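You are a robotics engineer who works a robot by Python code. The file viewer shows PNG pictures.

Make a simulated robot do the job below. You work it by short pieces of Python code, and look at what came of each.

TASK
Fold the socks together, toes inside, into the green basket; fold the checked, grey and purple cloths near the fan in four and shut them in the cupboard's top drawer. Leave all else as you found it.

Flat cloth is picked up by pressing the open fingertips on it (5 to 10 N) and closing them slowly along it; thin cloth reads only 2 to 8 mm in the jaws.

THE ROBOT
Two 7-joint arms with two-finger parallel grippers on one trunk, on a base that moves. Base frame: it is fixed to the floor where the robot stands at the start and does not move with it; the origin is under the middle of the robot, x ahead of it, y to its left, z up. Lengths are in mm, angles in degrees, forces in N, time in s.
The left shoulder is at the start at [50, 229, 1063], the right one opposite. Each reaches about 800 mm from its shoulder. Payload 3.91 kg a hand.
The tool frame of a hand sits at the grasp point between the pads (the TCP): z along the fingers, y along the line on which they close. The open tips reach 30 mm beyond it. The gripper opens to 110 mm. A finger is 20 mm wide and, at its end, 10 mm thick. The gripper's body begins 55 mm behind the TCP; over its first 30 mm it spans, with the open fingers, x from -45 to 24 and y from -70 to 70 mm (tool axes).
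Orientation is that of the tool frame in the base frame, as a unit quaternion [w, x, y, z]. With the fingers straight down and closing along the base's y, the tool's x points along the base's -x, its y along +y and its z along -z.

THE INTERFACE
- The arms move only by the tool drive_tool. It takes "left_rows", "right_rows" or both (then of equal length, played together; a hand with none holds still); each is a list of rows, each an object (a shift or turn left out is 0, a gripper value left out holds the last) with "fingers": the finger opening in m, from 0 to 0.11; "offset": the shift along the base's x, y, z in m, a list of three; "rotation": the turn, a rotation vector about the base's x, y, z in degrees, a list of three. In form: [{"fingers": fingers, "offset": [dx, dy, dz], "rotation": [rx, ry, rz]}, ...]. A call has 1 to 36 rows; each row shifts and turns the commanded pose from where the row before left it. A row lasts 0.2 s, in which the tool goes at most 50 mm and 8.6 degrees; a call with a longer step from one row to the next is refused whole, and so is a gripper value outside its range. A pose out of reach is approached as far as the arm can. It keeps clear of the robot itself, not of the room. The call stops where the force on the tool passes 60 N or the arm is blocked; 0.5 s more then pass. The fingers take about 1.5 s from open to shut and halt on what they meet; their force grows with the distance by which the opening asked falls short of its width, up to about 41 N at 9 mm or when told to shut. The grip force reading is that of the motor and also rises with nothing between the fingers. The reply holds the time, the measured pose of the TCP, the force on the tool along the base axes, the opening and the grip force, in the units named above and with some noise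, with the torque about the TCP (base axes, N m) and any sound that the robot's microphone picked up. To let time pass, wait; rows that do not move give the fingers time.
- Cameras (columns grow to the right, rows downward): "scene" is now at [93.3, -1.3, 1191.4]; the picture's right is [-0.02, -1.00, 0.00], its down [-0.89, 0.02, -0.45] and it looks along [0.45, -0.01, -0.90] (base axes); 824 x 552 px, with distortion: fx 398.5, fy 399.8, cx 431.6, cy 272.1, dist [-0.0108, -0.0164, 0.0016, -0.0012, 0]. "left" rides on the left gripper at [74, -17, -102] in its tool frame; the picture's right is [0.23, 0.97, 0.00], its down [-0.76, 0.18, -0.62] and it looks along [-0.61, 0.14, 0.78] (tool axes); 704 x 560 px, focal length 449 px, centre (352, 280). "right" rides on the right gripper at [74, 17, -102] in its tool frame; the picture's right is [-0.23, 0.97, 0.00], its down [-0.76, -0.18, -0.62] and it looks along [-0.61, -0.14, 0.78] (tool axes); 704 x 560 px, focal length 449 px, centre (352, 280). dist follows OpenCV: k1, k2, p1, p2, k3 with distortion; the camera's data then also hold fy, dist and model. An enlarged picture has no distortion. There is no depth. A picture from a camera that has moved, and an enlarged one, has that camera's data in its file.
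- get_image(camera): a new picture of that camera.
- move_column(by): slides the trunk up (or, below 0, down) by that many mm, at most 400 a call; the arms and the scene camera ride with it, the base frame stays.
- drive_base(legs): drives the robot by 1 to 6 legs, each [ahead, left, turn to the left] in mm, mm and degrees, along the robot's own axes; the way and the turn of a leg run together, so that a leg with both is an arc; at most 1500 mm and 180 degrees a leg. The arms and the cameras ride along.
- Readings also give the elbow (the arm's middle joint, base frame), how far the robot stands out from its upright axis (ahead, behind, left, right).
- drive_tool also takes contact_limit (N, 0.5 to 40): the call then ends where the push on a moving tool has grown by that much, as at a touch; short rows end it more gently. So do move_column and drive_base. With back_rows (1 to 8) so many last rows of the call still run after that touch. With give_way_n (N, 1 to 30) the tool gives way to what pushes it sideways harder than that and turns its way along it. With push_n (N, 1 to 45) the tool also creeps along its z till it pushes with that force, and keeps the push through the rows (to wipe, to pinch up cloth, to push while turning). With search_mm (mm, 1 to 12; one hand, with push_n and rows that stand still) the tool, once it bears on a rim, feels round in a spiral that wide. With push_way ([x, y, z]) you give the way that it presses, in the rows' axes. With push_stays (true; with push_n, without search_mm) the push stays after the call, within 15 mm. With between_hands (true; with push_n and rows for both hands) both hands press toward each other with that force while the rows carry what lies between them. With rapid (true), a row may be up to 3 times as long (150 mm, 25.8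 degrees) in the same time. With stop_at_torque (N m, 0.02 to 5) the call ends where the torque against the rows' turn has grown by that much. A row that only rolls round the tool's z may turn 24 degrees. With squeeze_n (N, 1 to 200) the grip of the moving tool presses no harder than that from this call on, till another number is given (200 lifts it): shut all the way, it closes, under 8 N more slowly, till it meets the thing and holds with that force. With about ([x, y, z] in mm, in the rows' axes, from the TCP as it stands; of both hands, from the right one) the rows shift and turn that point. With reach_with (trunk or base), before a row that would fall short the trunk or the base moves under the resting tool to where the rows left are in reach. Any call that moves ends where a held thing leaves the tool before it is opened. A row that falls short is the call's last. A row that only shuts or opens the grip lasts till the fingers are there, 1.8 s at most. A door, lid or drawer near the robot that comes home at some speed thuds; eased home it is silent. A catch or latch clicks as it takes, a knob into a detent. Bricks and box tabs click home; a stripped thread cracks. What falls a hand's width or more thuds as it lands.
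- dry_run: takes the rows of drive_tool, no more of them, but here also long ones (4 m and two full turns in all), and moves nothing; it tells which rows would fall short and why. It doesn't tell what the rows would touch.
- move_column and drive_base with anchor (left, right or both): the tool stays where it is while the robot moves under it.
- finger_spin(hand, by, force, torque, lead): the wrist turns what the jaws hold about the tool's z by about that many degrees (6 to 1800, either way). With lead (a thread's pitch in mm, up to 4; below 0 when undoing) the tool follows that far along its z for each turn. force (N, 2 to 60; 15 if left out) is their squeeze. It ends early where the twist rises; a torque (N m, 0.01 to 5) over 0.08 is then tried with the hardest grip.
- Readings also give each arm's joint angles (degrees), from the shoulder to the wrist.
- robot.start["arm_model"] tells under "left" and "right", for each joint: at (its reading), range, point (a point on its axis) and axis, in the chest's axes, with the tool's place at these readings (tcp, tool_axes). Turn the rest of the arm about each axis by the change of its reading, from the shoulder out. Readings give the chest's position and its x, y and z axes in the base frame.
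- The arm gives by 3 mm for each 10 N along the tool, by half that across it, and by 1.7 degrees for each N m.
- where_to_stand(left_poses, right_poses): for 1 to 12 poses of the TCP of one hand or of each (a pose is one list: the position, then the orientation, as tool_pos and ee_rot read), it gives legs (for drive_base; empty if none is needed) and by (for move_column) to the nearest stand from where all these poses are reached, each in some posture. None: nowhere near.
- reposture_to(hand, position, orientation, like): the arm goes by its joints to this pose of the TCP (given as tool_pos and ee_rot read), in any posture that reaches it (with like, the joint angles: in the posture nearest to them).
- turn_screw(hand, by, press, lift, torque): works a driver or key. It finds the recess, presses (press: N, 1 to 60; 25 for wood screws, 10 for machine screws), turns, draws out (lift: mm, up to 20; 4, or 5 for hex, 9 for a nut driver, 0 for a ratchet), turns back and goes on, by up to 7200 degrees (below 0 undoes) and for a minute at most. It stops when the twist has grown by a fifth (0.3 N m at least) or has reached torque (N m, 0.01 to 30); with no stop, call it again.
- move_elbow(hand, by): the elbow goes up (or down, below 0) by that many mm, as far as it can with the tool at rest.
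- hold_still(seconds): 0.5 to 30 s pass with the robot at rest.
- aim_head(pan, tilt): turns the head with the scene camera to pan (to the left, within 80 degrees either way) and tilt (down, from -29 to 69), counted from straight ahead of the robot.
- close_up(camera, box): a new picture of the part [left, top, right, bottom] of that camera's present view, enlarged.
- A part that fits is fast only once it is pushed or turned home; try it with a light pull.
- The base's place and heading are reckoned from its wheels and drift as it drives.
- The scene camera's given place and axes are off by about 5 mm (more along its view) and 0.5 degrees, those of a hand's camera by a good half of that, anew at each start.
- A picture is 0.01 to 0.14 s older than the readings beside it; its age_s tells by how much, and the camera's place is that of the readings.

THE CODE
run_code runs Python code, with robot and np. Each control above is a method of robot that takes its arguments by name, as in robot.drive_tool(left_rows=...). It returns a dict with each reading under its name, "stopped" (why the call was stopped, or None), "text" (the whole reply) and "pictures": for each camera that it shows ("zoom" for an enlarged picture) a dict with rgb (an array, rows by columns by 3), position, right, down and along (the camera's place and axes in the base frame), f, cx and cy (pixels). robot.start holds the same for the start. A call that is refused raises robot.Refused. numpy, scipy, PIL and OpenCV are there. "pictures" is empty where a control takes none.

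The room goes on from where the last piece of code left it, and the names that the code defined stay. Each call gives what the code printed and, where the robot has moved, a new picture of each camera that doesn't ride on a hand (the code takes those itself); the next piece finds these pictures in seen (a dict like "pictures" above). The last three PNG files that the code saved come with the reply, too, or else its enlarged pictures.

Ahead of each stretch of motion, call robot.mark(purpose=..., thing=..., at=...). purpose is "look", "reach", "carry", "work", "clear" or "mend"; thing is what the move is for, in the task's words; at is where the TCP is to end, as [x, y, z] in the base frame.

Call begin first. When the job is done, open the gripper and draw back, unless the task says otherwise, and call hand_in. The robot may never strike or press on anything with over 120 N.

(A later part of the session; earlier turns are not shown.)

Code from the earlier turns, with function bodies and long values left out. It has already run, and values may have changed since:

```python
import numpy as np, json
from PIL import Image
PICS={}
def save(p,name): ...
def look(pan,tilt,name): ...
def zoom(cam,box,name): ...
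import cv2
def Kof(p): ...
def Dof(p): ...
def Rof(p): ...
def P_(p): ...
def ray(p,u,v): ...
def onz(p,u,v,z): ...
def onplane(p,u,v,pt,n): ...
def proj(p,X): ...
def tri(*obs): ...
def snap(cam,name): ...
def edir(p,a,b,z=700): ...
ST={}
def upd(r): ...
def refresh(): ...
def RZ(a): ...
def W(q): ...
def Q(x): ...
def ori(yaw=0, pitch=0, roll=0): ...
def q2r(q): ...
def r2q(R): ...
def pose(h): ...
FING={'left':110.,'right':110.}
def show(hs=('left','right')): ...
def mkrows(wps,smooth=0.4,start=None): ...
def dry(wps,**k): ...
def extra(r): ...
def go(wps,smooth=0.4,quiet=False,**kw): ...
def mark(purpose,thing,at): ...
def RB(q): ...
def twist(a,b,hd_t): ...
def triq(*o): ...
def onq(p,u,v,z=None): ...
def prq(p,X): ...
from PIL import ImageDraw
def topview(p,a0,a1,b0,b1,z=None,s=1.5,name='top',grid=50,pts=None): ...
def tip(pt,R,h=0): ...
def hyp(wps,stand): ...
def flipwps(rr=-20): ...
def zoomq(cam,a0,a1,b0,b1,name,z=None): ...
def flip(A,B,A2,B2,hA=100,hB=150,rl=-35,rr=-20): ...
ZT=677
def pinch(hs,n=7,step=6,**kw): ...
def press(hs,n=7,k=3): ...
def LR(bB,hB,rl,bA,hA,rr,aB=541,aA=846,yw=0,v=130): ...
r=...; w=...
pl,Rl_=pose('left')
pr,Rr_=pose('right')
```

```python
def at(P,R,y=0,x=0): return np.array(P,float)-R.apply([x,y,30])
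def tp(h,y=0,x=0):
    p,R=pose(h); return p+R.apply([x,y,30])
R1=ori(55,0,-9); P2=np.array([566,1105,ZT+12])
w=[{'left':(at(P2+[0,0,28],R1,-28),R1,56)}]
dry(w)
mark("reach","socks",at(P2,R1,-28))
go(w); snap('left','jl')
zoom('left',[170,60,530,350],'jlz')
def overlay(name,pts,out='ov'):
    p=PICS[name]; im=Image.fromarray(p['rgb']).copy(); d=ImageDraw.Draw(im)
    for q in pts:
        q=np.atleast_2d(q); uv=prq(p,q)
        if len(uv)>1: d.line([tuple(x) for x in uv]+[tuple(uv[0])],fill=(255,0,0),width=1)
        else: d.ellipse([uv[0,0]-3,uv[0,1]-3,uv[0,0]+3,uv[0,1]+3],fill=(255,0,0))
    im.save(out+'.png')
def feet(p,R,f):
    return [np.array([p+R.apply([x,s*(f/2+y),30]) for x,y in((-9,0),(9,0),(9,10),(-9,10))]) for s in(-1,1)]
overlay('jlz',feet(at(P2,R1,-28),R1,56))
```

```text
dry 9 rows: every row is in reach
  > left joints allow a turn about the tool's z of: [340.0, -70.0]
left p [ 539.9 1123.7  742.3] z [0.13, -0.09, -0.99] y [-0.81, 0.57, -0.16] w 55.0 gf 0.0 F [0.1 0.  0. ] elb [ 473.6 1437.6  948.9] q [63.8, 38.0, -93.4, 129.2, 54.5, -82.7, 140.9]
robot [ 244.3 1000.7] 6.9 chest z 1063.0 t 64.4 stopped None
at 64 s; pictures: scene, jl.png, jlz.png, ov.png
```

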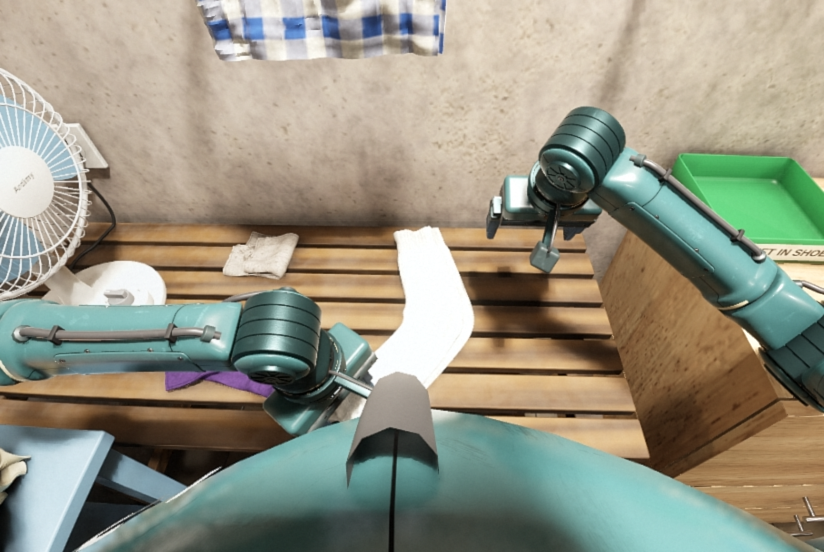

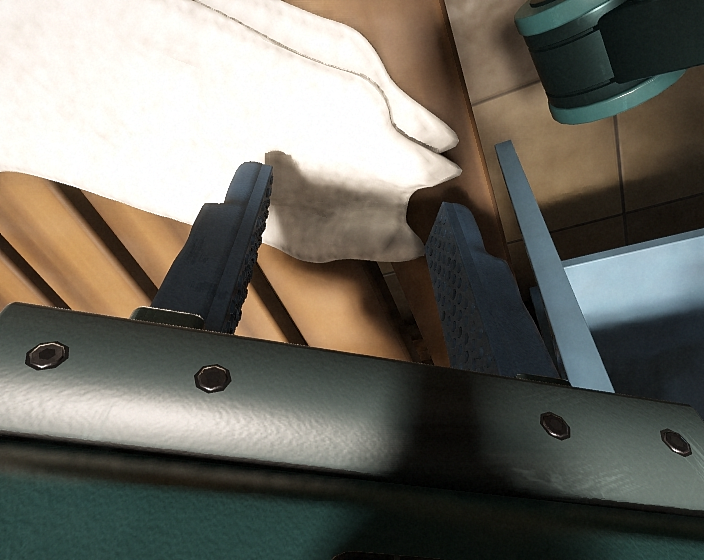

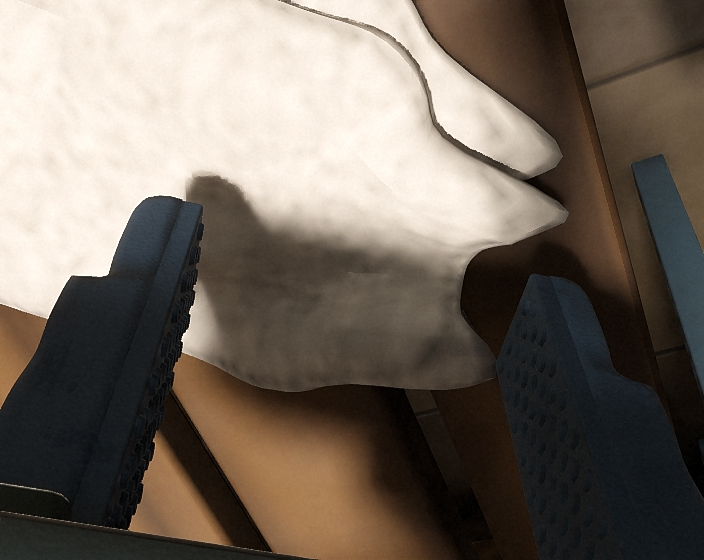

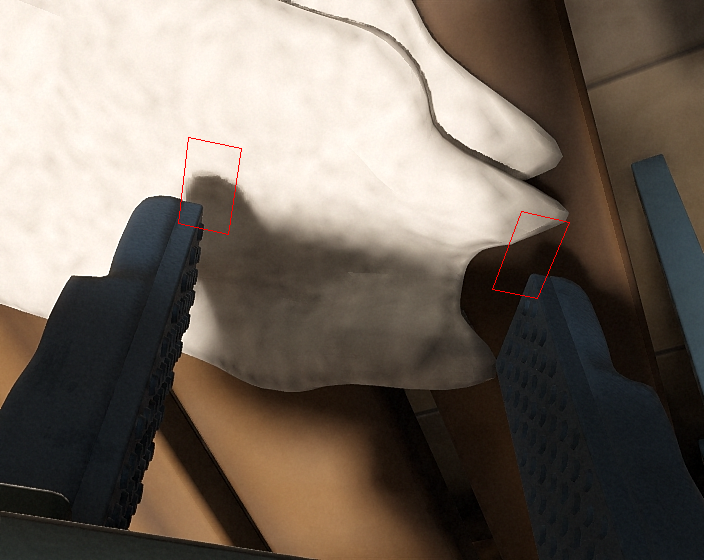

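```python
def scoop(spec,n=6,k=8,pre=2,**kw):
    """spec: hand -> side (+1/-1: the tool-y side of the finger that stays; 0: both close evenly)"""
    rows={}
    for h,s in spec.items():
        p,R=pose(h); f0=FING[h]; y=R.apply([0,1,0]); fs=np.linspace(f0,0,k+1)[1:]
        if s==0: y=R.apply([1,0,0])*0.05; s=1   # a hair of motion so that the rows run at their own pace
        rows[h+'_rows']=[{} for _ in range(pre)]+[{'fingers':float(f/1000),'offset':(W(y*s*f0/k/2)/1000).tolist()} for f in fs]+[{'fingers':0.0}]
    r=upd(robot.drive_tool(**rows,push_n=n,push_way=[0,0,-1],**kw)); extra(r)
    for h in spec: FING[h]=0.
    show(list(spec)); return r
P2=np.array([568.5,1108,ZT+12])
go([{'left':(at(P2+[0,0,3],R1,-28),R1),'v':100}])
r=press(['left'],6,2); print(tp('left',-28),tp('left',38),Q(ST['left_torque']).round(3).tolist())
snap('left','jl')
```

```text
> left joints allow a turn about the tool's z of: [340.0, -90.0]
left p [ 541.6 1126.6  717. ] z [0.13, -0.08, -0.99] y [-0.81, 0.57, -0.15] w 55.0 gf 0.2 F [0.1 0.1 0.2] elb [ 470.8 1437.   942.1] q [62.4, 38.1, -96.3, 126.5, 51.5, -79.3, 139.9]
robot [ 244.3 1000.7] 6.9 chest z 1062.4 t 65.5 stopped None
  > left joints allow a turn about the tool's z of: [340.0, -90.0]
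left p [ 541.8 1126.3  717. ] z [0.13, -0.08, -0.99] y [-0.81, 0.57, -0.16] w 55.0 gf 0.0 F [-0.7  0.3  8.2] elb [ 470.8 1437.   942.1] q [62.4, 38.1, -96.2, 126.4, 51.5, -79.3, 139.9]
robot [ 244.3 1000.7] 6.9 chest z 1062.5 t 66.1 stopped None
[ 568.3 1107.9  691.7] [ 515.  1145.5  681.5] [0.234, 0.201, 0.03]
at 66 s; pictures: scene, jl.png
```

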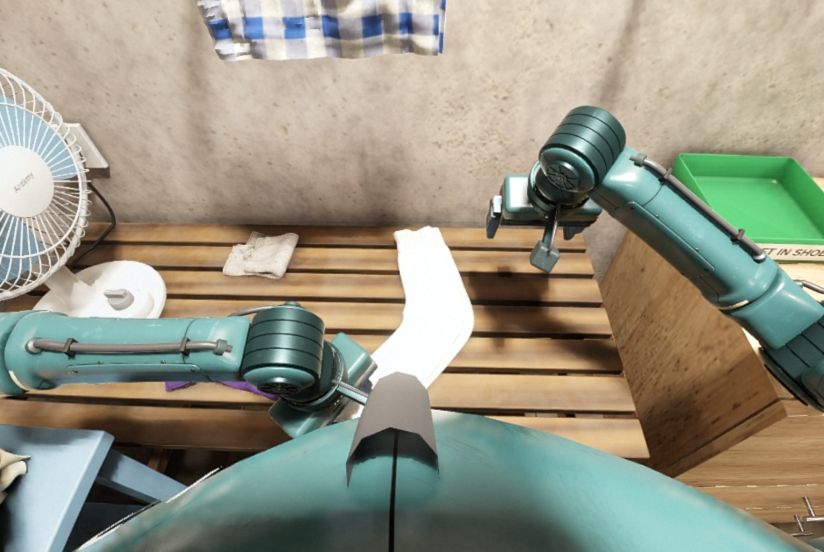

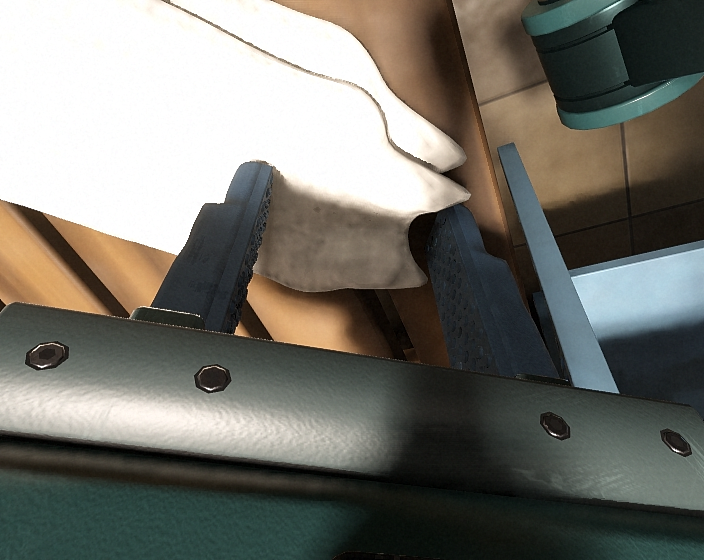

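```python
def cop(h):
    F=Q(ST[h+'_contact_force']);T=Q(ST[h+'_torque'])*1000;p,R=pose(h)
    r=np.array([(-30*F[0]-T[1])/F[2],(T[0]-30*F[1])/F[2],-30]); return R.inv().apply(r)
F1=tp('left',38); R1=ori(55,0,-4)
go([{'left':(at(F1,R1,38),R1),'T':0.3}],push_n=6,push_way=[0,0,-1])
print(tp('left',-28),tp('left',38),cop('left'))
```

```text
> left joints allow a turn about the tool's z of: [330.0, -70.0]
left p [ 544.6 1125.   714.5] z [0.06, -0.05, -1.0] y [-0.82, 0.57, -0.07] w 54.8 gf 0.0 F [-0.2  0.9  4.7] elb [ 478.7 1427.2  942.1] q [63.1, 35.8, -95.4, 122.8, 57.1, -81.5, 138.2]
robot [ 244.3 1000.7] 6.9 chest z 1062.4 t 67.2 stopped None
[ 569.2 1107.6  686.7] [ 515.3 1145.2  681.7] [13.2 12.9 29.2]
at 67 s; pictures: scene
```

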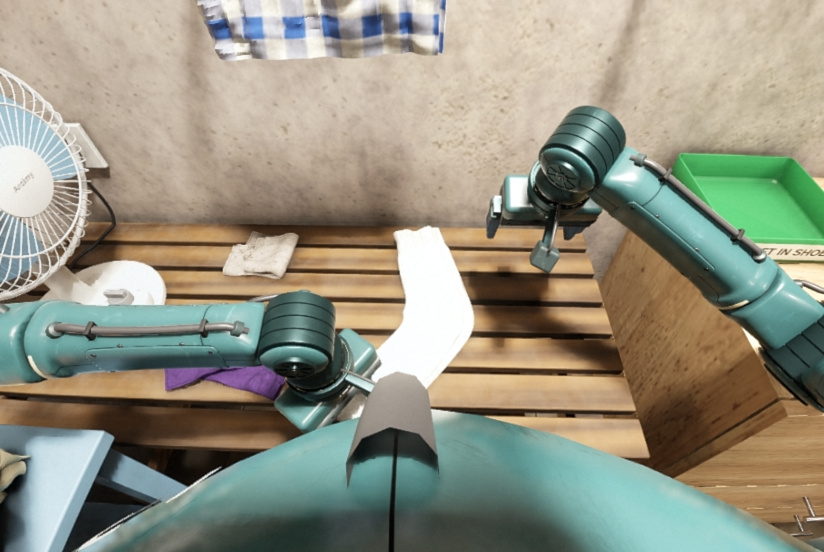

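```python
mark("work","socks",at(P2,R1,0))
scoop({'left':-1},n=6,pre=1)
snap('left','jl'); zoom('left',[200,80,500,320],'jlz')
```

```text
> left joints allow a turn about the tool's z of: [330.0, -70.0]
left p [ 567.  1109.3  715.3] z [0.05, -0.05, -1.0] y [-0.82, 0.57, -0.07] w 7.8 gf 5.0 F [-2.3  1.2  5. ] elb [ 492.5 1409.9  940.1] q [63.7, 31.8, -93.8, 117.4, 59.6, -81.7, 136.2]
robot [ 244.3 1000.7] 6.9 chest z 1062.3 t 69.4 stopped None
at 70 s; pictures: scene, jl.png, jlz.png
```

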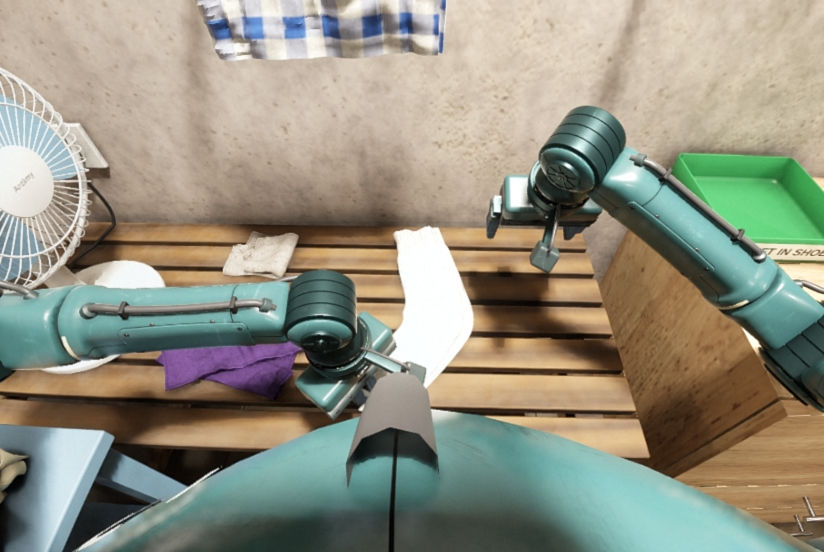

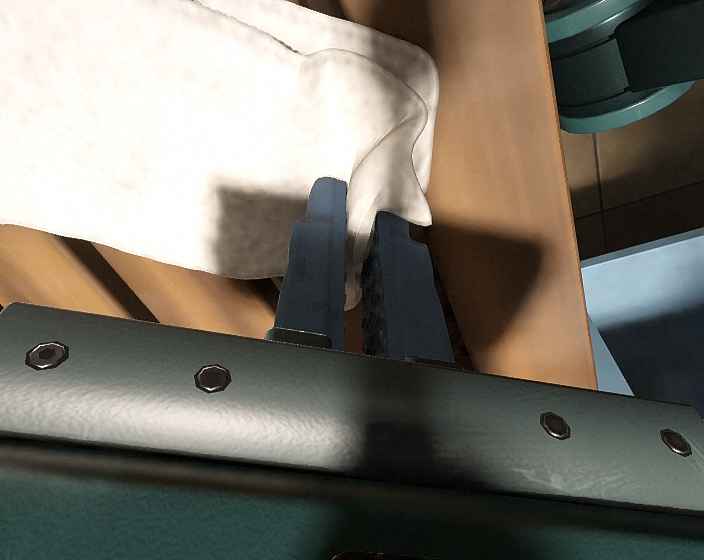

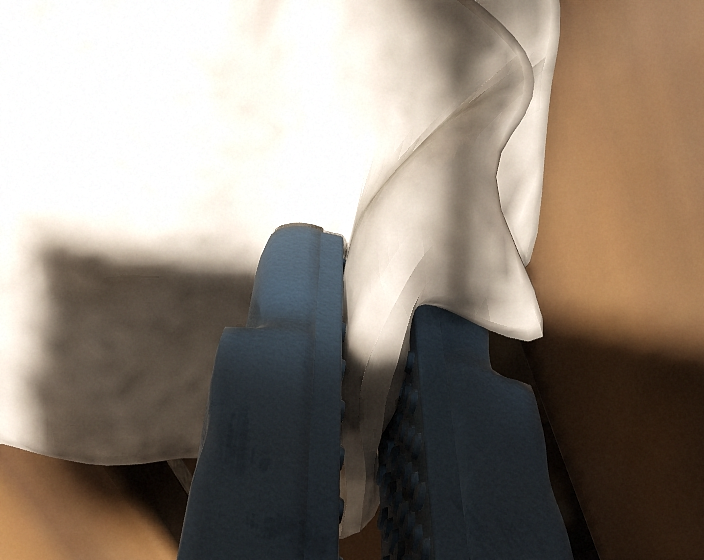

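```python
_mk=mkrows
def mkrows(wps,smooth=0.4,start=None):
    out,cur=_mk(wps,smooth,start)
    for h in cur:
        if FING[h]==0 and cur[h][2]==0:
            for row in out[h+'_rows']: row['fingers']=0.0
    return out,cur
ZL=681
def L1(a,b,h,yaw,roll,pitch=0,f=None,v=110):
    R=ori(yaw,pitch,roll); return {'left':(at([a,b,ZL+h],R),R,f),'v':v}
w=[L1(570,1106,14,55,-3,v=30),L1(577,1100,45,57,0),L1(604,1082,74,62,6),L1(640,1063,76,68,13),L1(668,1054,55,72,19),L1(684,1049,30,74,22)]
r=dry(w)
if 'every row' in r['text']:
    mark("work","socks",w[-1]['left'][0]); go(w)
    snap('left','jl'); zoomq('scene',540,930,900,1170,'kz')
```

```text
dry 13 rows: every row is in reach
  > left joints allow a turn about the tool's z of: [290.0, -50.0]
left p [ 693.9 1045.3  735.9] z [-0.35, 0.11, -0.93] y [-0.89, 0.26, 0.37] w 5.2 gf 41.2 F [-0.8  0.3  0.1] elb [ 559.2 1244.2  957.9] q [70.1, -1.3, -86.0, 55.9, 83.0, -100.4, 125.0]
robot [ 244.3 1000.7] 6.9 chest z 1062.4 t 72.5 stopped None
at 73 s; pictures: scene, jl.png, kz.png
```

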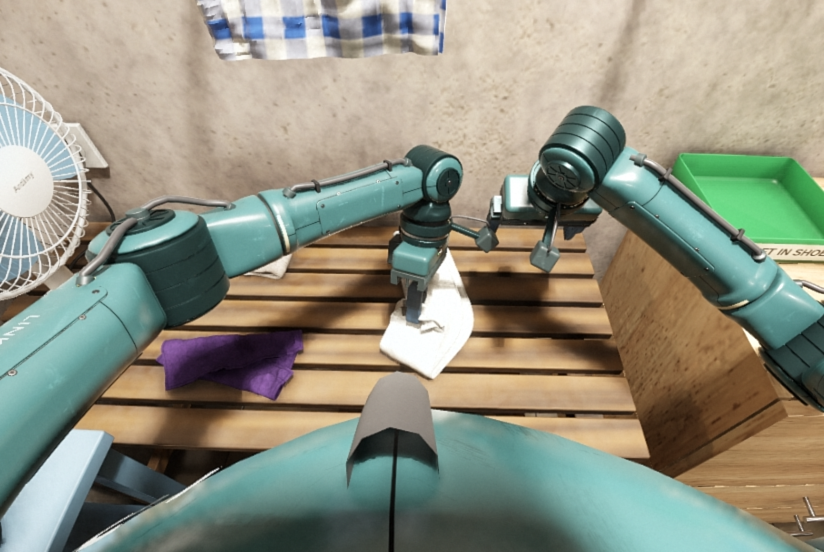

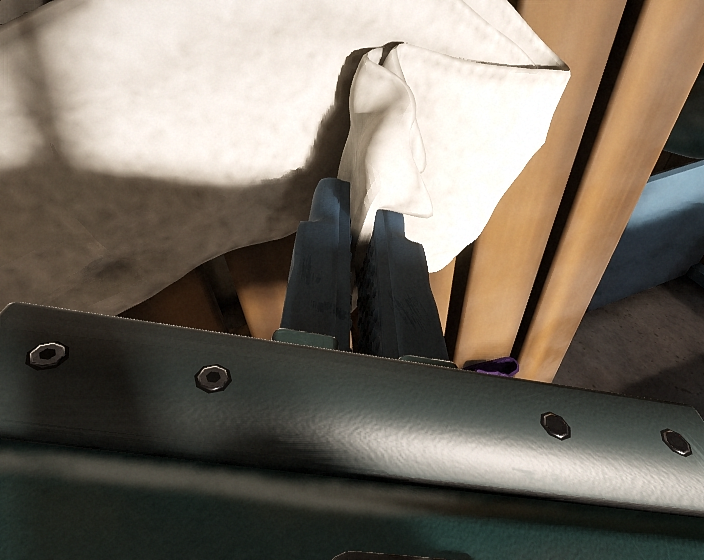

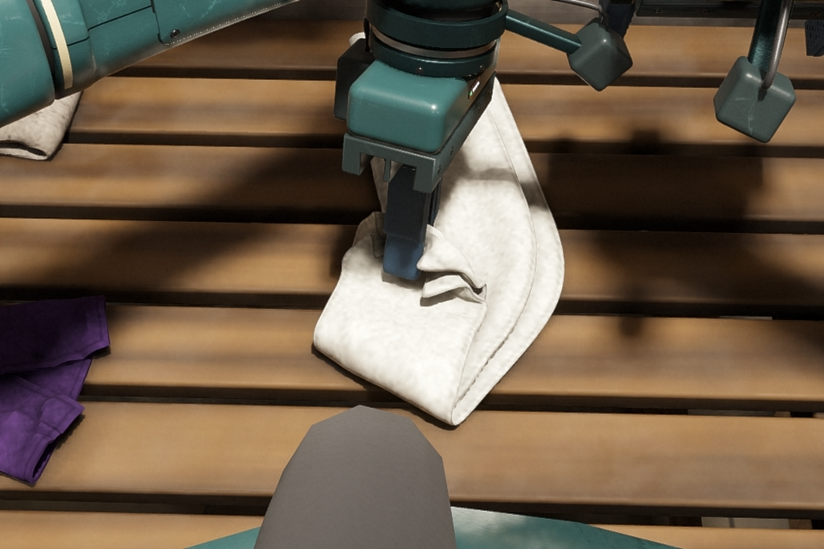

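```python
w=[L1(694,1034,22,72,22,v=50),L1(706,1030,21,72,20,f=26,v=40),L1(745,1020,26,72,10,f=32,v=70),L1(745,1040,70,60,4,f=50,v=120),{'left':([640,1190,830],ori(20,5,0),80),'v':200}]
r=dry(w)
if 'every row' in r['text']:
    mark("clear","socks",w[-1]['left'][0]); go(w)
    snap('left','jl'); snap('right','jr'); zoomq('scene',540,930,900,1170,'kz'); topview('kz',460,960,850,1260,z=ZT+12,s=1.8,name='top2')
```

```text
dry 16 rows: every row is in reach
  > left joints allow a turn about the tool's z of: [260.0, -90.0]
left p [ 640.  1190.2  830.3] z [0.08, 0.03, -1.0] y [-0.35, 0.94, 0.0] w 81.0 gf 0.2 F [ 0.1 -0.1 -0.1] elb [ 487.2 1450.6 1019.8] q [79.7, 40.7, -86.1, 114.2, 76.8, -90.5, 86.9]
robot [ 244.3 1000.7] 6.9 chest z 1062.9 t 76.3 stopped None
at 76 s; pictures: scene, jr.png, kz.png, top2.png
```

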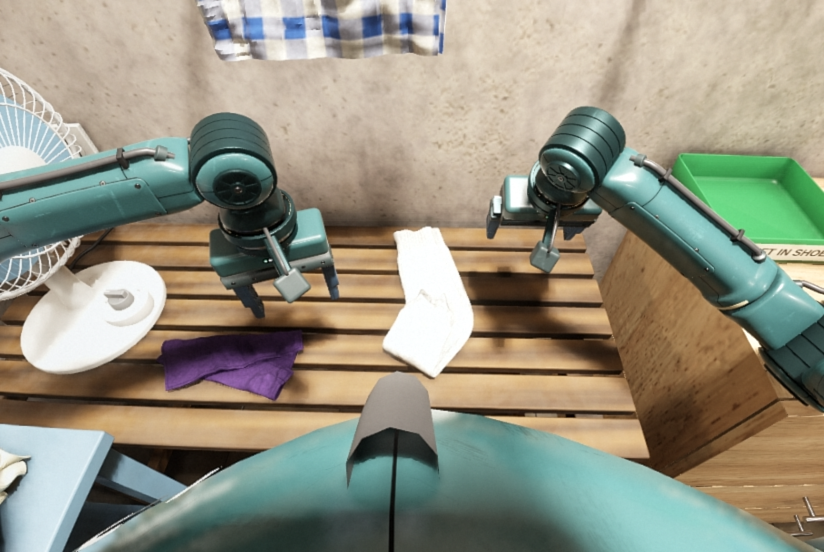

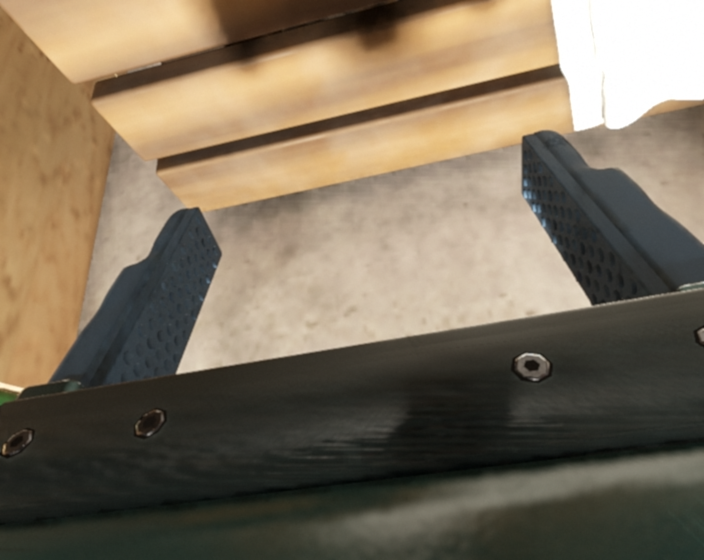

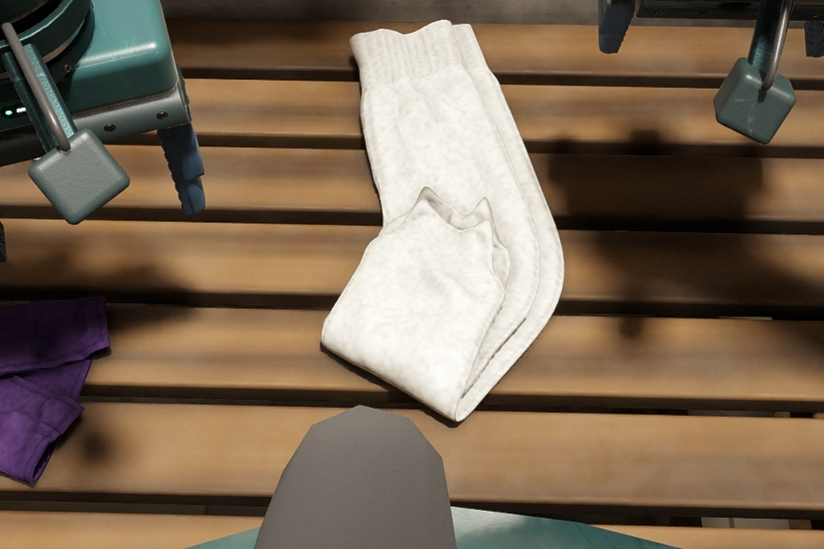

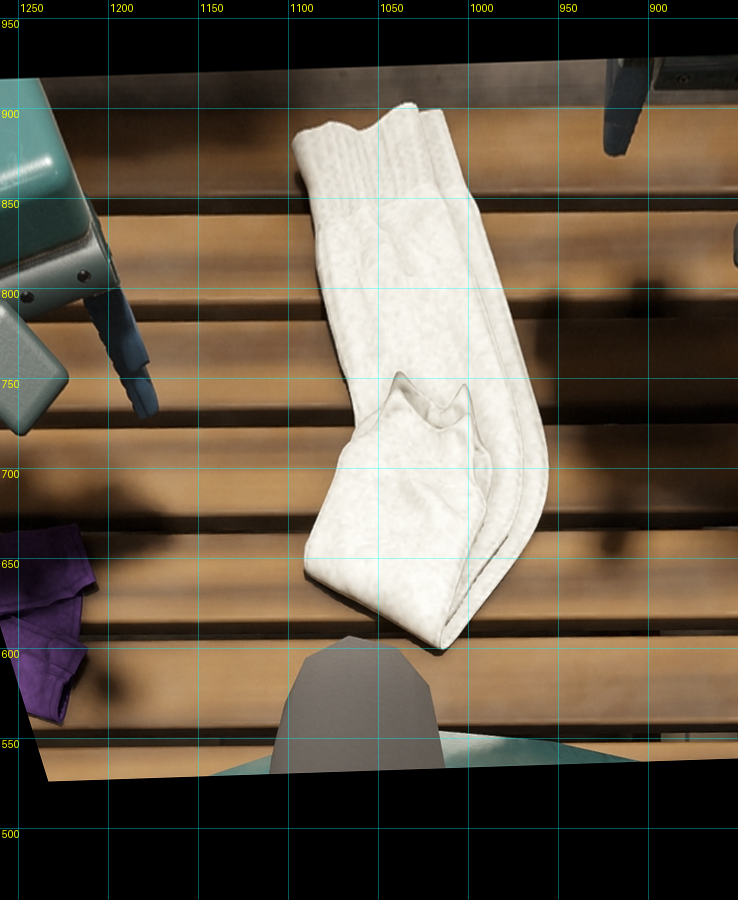

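```python
from scipy.ndimage import gaussian_filter
def wallpatch(p,a,b0,b1,z0,z1,s=1.0):
    p=P_(p);B,Z=np.meshgrid(np.arange(b1,b0,-1/s),np.arange(z1,z0,-1/s))
    uv=prq(p,np.c_[np.full(B.size,a),B.ravel(),Z.ravel()]).reshape(*B.shape,2).astype(np.float32)
    g=cv2.remap(p['rgb'].mean(2).astype(np.float32),uv[...,0],uv[...,1],cv2.INTER_LINEAR)
    return gaussian_filter(g,1.2)-gaussian_filter(g,8)
def sweep(p1,p2,box,rng):
    res=[]
    for a in rng:
        g1=wallpatch(p1,a,*box);g2=wallpatch(p2,a,*box)
        m=cv2.matchTemplate(g1,g2[:,5:-5].copy(),cv2.TM_CCOEFF_NORMED); res.append((round(float(m.max()),2),a))
    return sorted(res)[::-1][:4]
print(onplane('jr',380,290,W([935,0,0]),W([1,0,0])) is not None, Q(onplane('jr',380,290,W([935,0,0]),W([1,0,0]))),Q(onplane('jr',380,200,W([935,0,0]),W([1,0,0]))))
zoom('scene',[430,150,600,250],'wz')
print(sweep('jr','wz',(850,940,680,740),range(905,990,2)))
print(sweep('jr','ir',(880,940,670,730),range(905,990,2)))
print(sweep('jr','d0',(830,940,680,745),range(905,990,2)))
```

```text
True [935.  871.6 757.5] [935.  881.3 681.4]
[(0.21, 989), (0.2, 987), (0.18, 985), (0.15, 983)]
[(0.22, 951), (0.22, 949), (0.2, 953), (0.2, 947)]
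[(0.79, 957), (0.78, 959), (0.78, 955), (0.77, 965)]
at 76 s; pictures: wz.png
```

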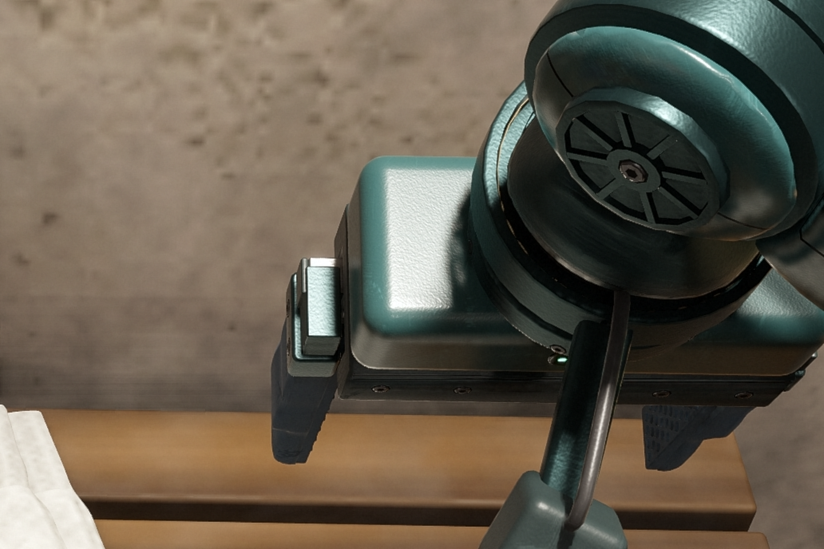

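```python
def sweep0(p1,p2,box,rng):
    res=[]
    for a in rng:
        g1=wallpatch(p1,a,*box);g2=wallpatch(p2,a,*box)
        res.append((round(float(np.corrcoef(g1.ravel(),g2.ravel())[0,1]),2),a))
    return sorted(res)[::-1][:4]
rg=range(905,1000,2)
print(sweep0('d0','e0',(850,1200,720,880),rg))
print(sweep0('d0','e0',(750,950,850,1000),rg))
print(sweep0('d0','e0',(1200,1400,750,900),rg))
for pr_ in [('jr','ir'),('jr','hr'),('hr','ir'),('jr','er'),('ir','e0'),('jr','e0')]:
    print(pr_,sweep0(*pr_,(815,880,690,735),rg))
print(Q(onz('drz',470,148,0)),Q(onz('drz',500,144,0)),Q(onz('dr',330,106,0)))
```

```text
[(0.95, 919), (0.95, 917), (0.94, 923), (0.94, 921)]
[(0.97, 921), (0.97, 919), (0.97, 917), (0.97, 915)]
[(0.87, 929), (0.87, 927), (0.87, 925), (0.87, 923)]
('jr', 'ir') [(0.91, 923), (0.9, 925), (0.88, 921), (0.85, 927)]
('jr', 'hr') [(0.19, 993), (0.19, 991), (0.19, 989), (0.19, 975)]
('hr', 'ir') [(0.12, 965), (0.12, 963), (0.1, 967), (0.09, 969)]
('jr', 'er') [(0.31, 905), (0.3, 907), (0.28, 909), (0.25, 911)]
('ir', 'e0') [(0.59, 913), (0.59, 911), (0.58, 909), (0.57, 915)]
('jr', 'e0') [(0.89, 947), (0.89, 945), (0.89, 943), (0.87, 949)]
[934.7 680.8   0. ] [935.3 727.9   0. ] [933.5 668.4   0. ]
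at 76 s; pictures: none, as the robot has not moved
```

```python
R2=ori(-15,0,0)
w=[{'left':(at([662,1050,ZL+55],R2),R2,36),'v':200},{'left':(at([660,1036,ZL+14],R2),R2,36),'v':100}]
mark("reach","socks",w[-1]['left'][0])
go(w)
mark("work","socks",at([585,1010,ZL+10],R2))
r=press(['left'],3,2); print(tp('left'))
p,_=pose('left')
go([{'left':(p+[-25,-8,0],),'v':60}],push_n=3,push_way=[0,0,-1])
zoomq('scene',540,930,900,1170,'kz'); snap('left','jl')
```

```text
> left joints allow a turn about the tool's z of: [230.0, -150.0]
left p [ 660.7 1036.   725.3] z [-0.0, 0.01, -1.0] y [0.26, 0.97, 0.0] w 33.5 gf 0.6 F [-0.1  0.1  0.4] elb [ 552.9 1310.   967. ] q [72.2, 11.0, -95.2, 87.9, 72.7, -81.5, 57.1]
robot [ 244.3 1000.7] 6.9 chest z 1063.1 t 78.6 stopped None
  > left joints allow a turn about the tool's z of: [230.0, -150.0]
left p [ 660.3 1035.8  723.3] z [0.0, 0.01, -1.0] y [0.26, 0.97, 0.01] w 36.2 gf 0.1 F [-0.3  0.3  1.4] elb [ 552.  1309.7  965.8] q [72.1, 11.0, -95.3, 87.8, 72.4, -81.3, 57.1]
robot [ 244.3 1000.7] 6.9 chest z 1063.1 t 80.0 stopped None
[ 660.3 1036.1  693.3]
  > left joints allow a turn about the tool's z of: [230.0, -140.0]
left p [ 635.4 1028.1  721.6] z [0.01, 0.01, -1.0] y [0.26, 0.97, 0.01] w 33.8 gf 0.6 F [1.1 0.2 2.4] elb [ 550.6 1310.6  961.9] q [71.1, 11.2, -95.9, 92.8, 70.5, -82.0, 62.1]
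robot [ 244.3 1000.7] 6.9 chest z 1063.1 t 82.0 stopped None
at 83 s; pictures: scene, kz.png, jl.png
```

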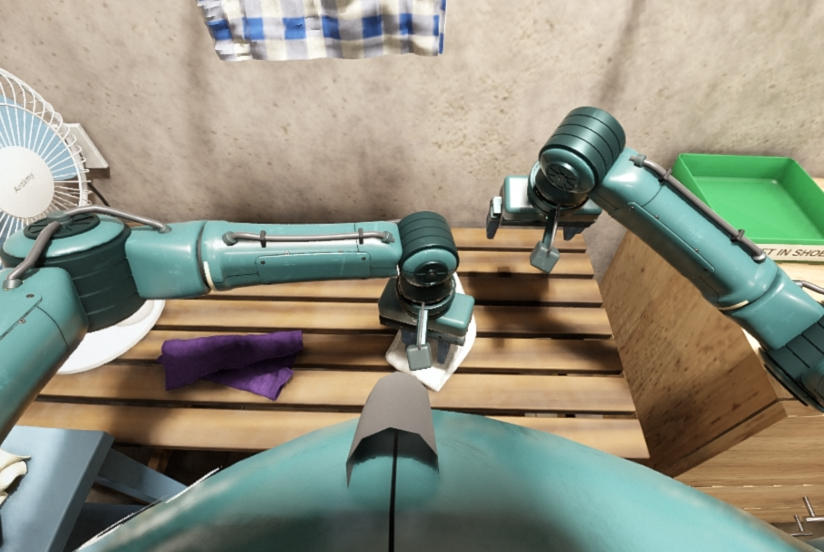

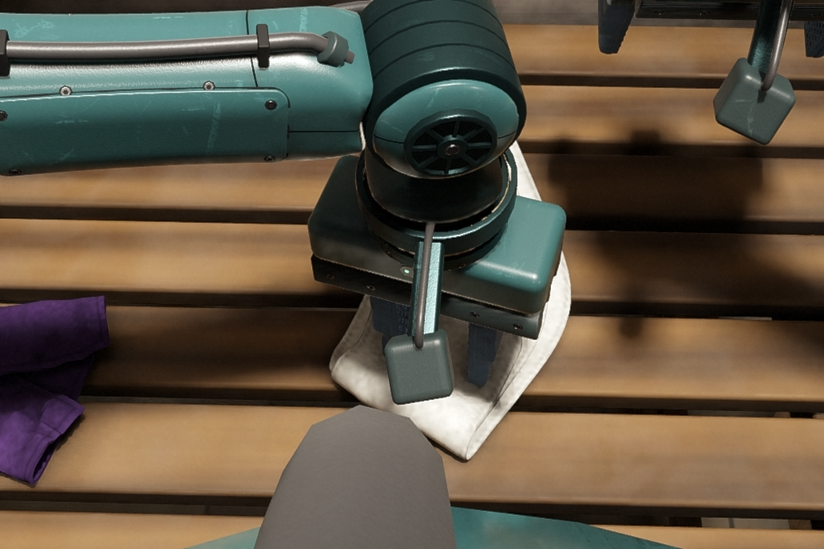

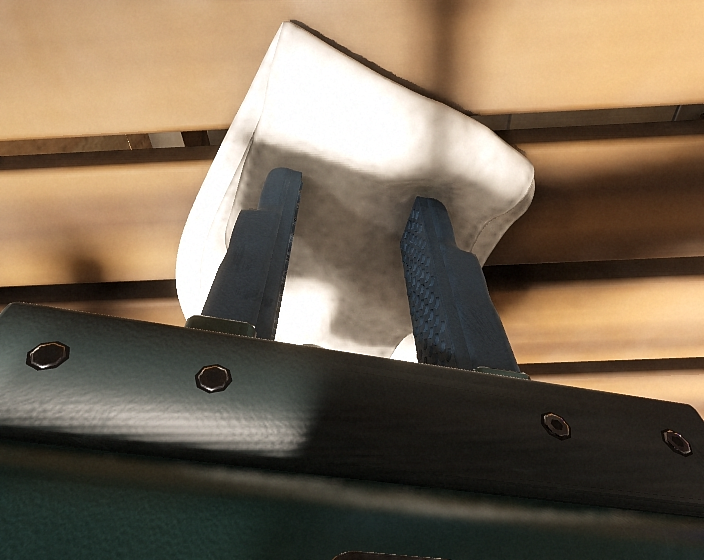

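```python
p,_=pose('left')
go([{'left':(p+[-50,-16,0],),'v':70}],push_n=3,push_way=[0,0,-1])
p,_=pose('left')
R3=ori(102,0,4)
w=[{'left':(p+[0,5,45],),'v':150},{'left':([585,1200,820],ori(0,0,0),60),'right':([785,975,790],ori(85,8,3),56),'v':200,'w':42},{'right':(at([775,1020,ZT+45],R3,28),R3,56),'v':130,'w':42}]
r=dry(w)
if 'every row' in r['text']:
    mark("reach","socks",w[-1]['right'][0]); go(w)
    snap('right','jr'); zoomq('scene',540,930,900,1170,'kz'); topview('jr',700,900,920,1130,z=ZT+8,s=3,name='top2',grid=20)
```

```text
> left joints allow a turn about the tool's z of: [250.0, -130.0]
left p [ 586.1 1011.6  720.6] z [0.0, 0.01, -1.0] y [0.26, 0.97, 0.01] w 33.8 gf 0.9 F [0.9 0.5 3. ] elb [ 547.7 1305.8  951. ] q [69.2, 10.3, -97.1, 100.8, 67.6, -84.1, 71.2]
robot [ 244.3 1000.7] 6.9 chest z 1063.1 t 84.7 stopped None
dry 17 rows: every row is in reach
  > left joints allow a turn about the tool's z of: [240.0, -100.0]
  > right joints allow a turn about the tool's z of: [250.0, -120.0]
left p [ 583.9 1200.2  819.1] z [0.0, -0.0, -1.0] y [-0.0, 1.0, -0.0] w 58.8 gf 0.0 F [ 0.1 -0.1 -0.1] elb [ 459.9 1474.6 1012.9] q [77.2, 47.3, -86.3, 123.7, 79.6, -89.9, 69.3]
right p [ 803.8 1025.8  751.1] z [-0.07, -0.01, -1.0] y [-0.98, -0.21, 0.07] w 57.8 gf 0.1 F [0.2 0.5 0.1] elb [606.8 813.8 944. ] q [66.4, 3.7, -65.8, 51.2, 60.5, -94.4, -53.1]
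robot [ 244.3 1000.7] 6.9 chest z 1061.4 t 88.8 stopped None
at 89 s; pictures: scene, jr.png, kz.png, top2.png
```

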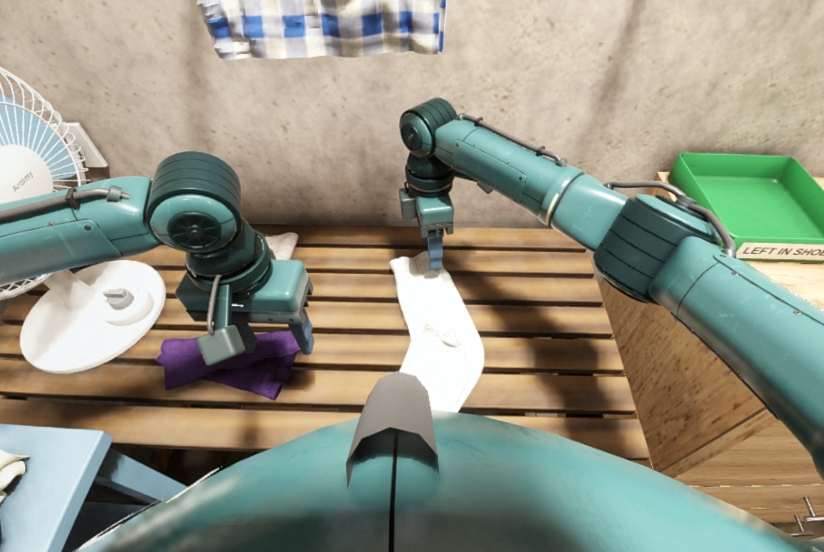

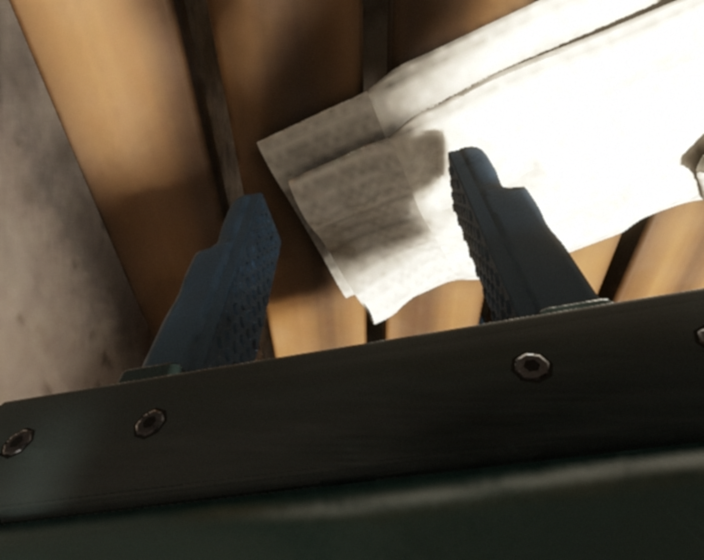

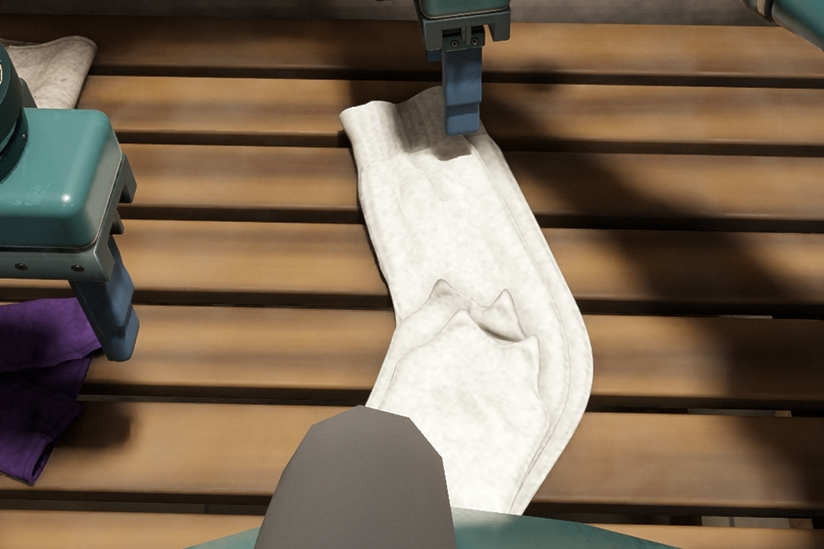

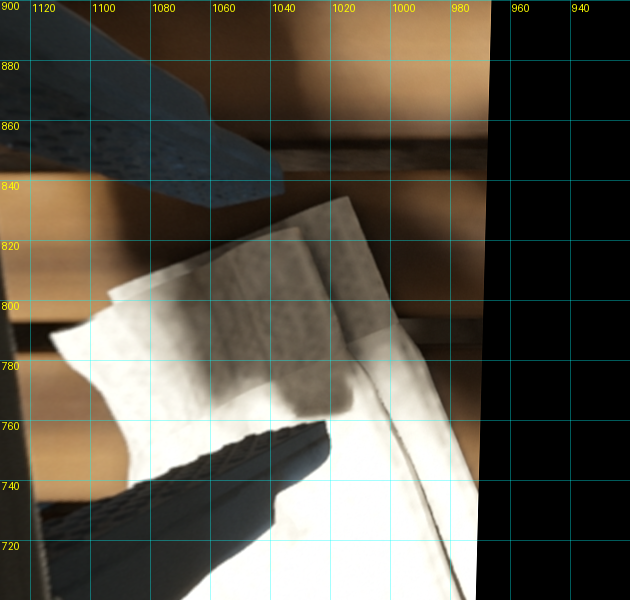

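```python
topview('kz',500,900,880,1160,z=ZT+12,s=2.2,name='top2')
ZR=683
R3=ori(112,0,3.5); P2=np.array([771,1040,ZR+5])
go([{'right':(at(P2+[0,0,20],R3,28),R3),'v':120},{'right':(at(P2+[0,0,2],R3,28),R3),'v':70}])
r=press(['right'],6,2); print(tp('right',28),tp('right',-38),cop('right'))
snap('right','jr')
```

```text
> right joints allow a turn about the tool's z of: [250.0, -110.0]
right p [ 799.1 1051.3  717.9] z [-0.06, -0.02, -1.0] y [-0.93, -0.37, 0.06] w 57.8 gf 0.0 F [0.3 0.1 0.5] elb [598.6 843.5 938. ] q [65.2, -1.9, -68.5, 43.5, 58.8, -89.3, -63.6]
robot [ 244.3 1000.7] 6.9 chest z 1061.4 t 90.1 stopped None
  > right joints allow a turn about the tool's z of: [250.0, -110.0]
right p [ 799.1 1051.7  715.9] z [-0.06, -0.02, -1.0] y [-0.93, -0.37, 0.06] w 57.8 gf 0.1 F [-0.1 -1.   6.3] elb [598.5 844.6 937.9] q [65.1, -2.2, -68.5, 42.7, 58.7, -89.0, -63.9]
robot [ 244.3 1000.7] 6.9 chest z 1061.5 t 90.8 stopped None
[ 771.5 1040.5  687.7] [ 832.5 1065.1  683.6] [-1.1 12.6 30.8]
at 91 s; pictures: scene, top2.png, jr.png
```

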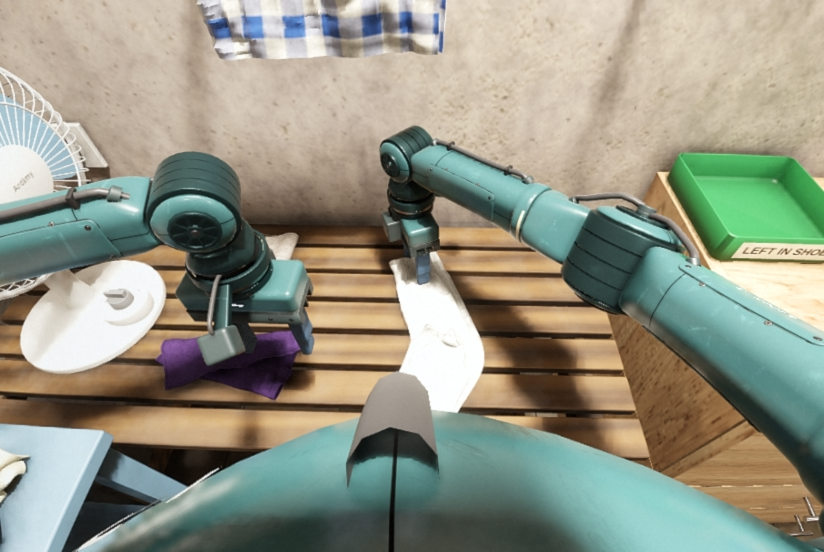

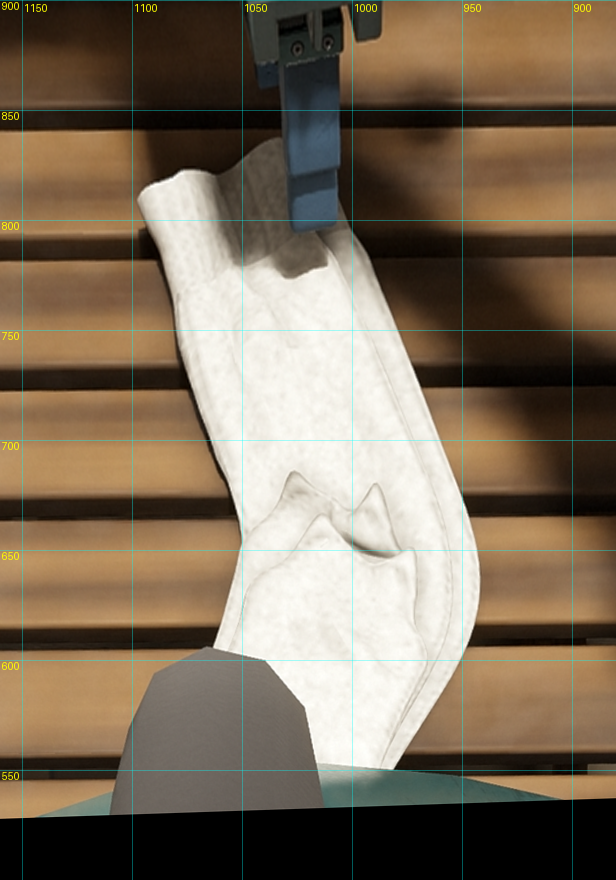

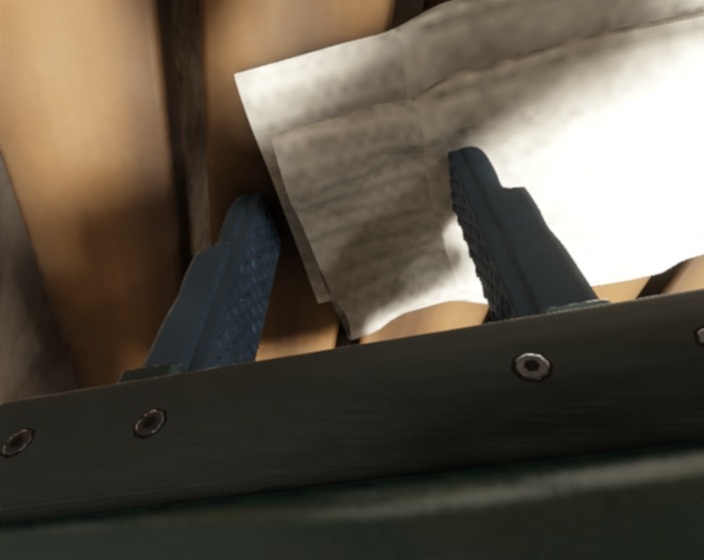

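```python
mark("work","socks",at([620,1010,ZR+30],ori(86,0,-30)))
scoop({'right':1},n=6,pre=1)
snap('right','jr')
```

```text
> right joints allow a turn about the tool's z of: [250.0, -120.0]
right p [ 774.6 1043.   717.4] z [-0.05, -0.03, -1.0] y [-0.93, -0.37, 0.06] w 8.5 gf 6.5 F [2.6 1.1 5.4] elb [596.6 813.4 922. ] q [62.0, 3.6, -68.6, 56.4, 58.0, -92.0, -57.4]
robot [ 244.3 1000.7] 6.9 chest z 1061.4 t 93.0 stopped None
at 93 s; pictures: scene, jr.png
```

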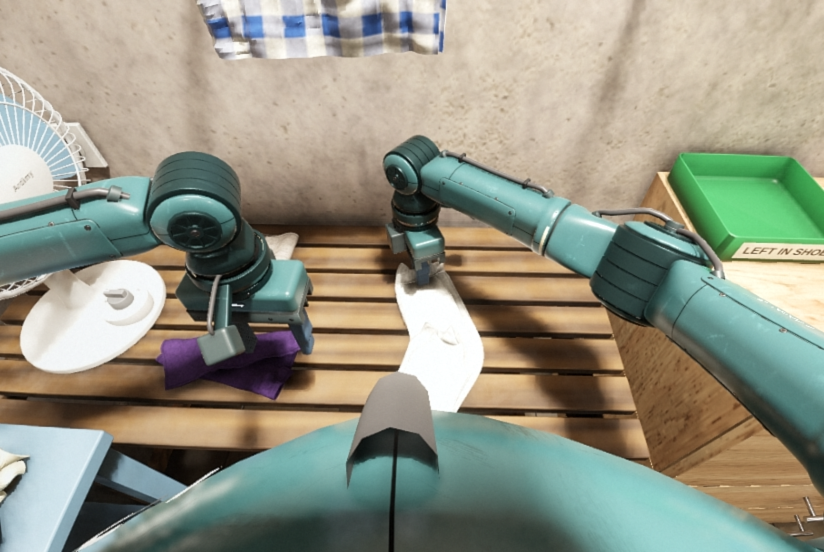

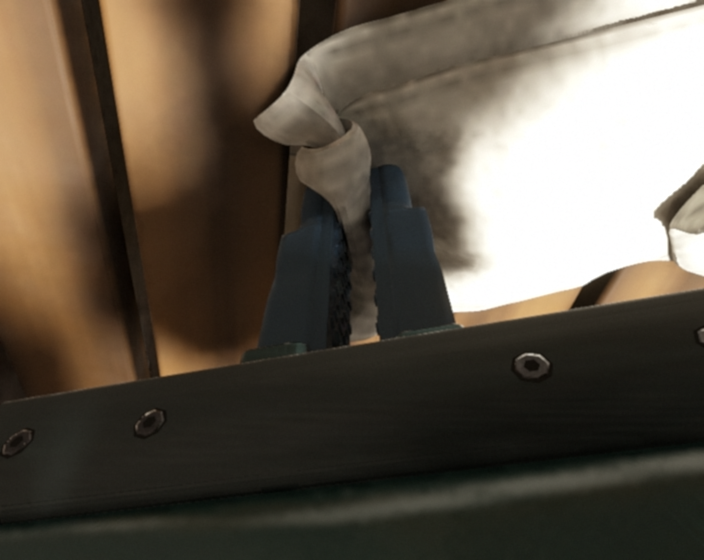

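```python
def R1_(a,b,h,yaw,roll,pitch=0,f=None,v=110):
    R=ori(yaw,pitch,roll); return {'right':(at([a,b,ZR+h],R),R,f),'v':v}
w=[R1_(772,1041,14,112,3,v=25),R1_(762,1037,50,110,-2),R1_(728,1025,82,104,-9),R1_(685,1014,86,97,-16),R1_(645,1011,66,91,-22),R1_(620,1012,34,87,-26)]
r=dry(w)
if 'every row' in r['text']:
    go(w); snap('right','jr'); snap('left','jl'); zoomq('scene',520,830,900,1170,'kz')
```

```text
dry 15 rows: every row is in reach
  > right joints allow a turn about the tool's z of: [140.0, -230.0]
right p [ 605.2 1010.5  741.2] z [0.44, -0.02, -0.9] y [-0.9, 0.05, -0.44] w 5.5 gf 38.6 F [ 0.4 -0.   0.3] elb [544.5 719.3 854. ] q [45.3, 20.0, -79.3, 119.5, 23.2, -106.3, 3.1]
robot [ 244.3 1000.7] 6.9 chest z 1061.4 t 96.4 stopped None
at 97 s; pictures: scene, jr.png, jl.png, kz.png
```

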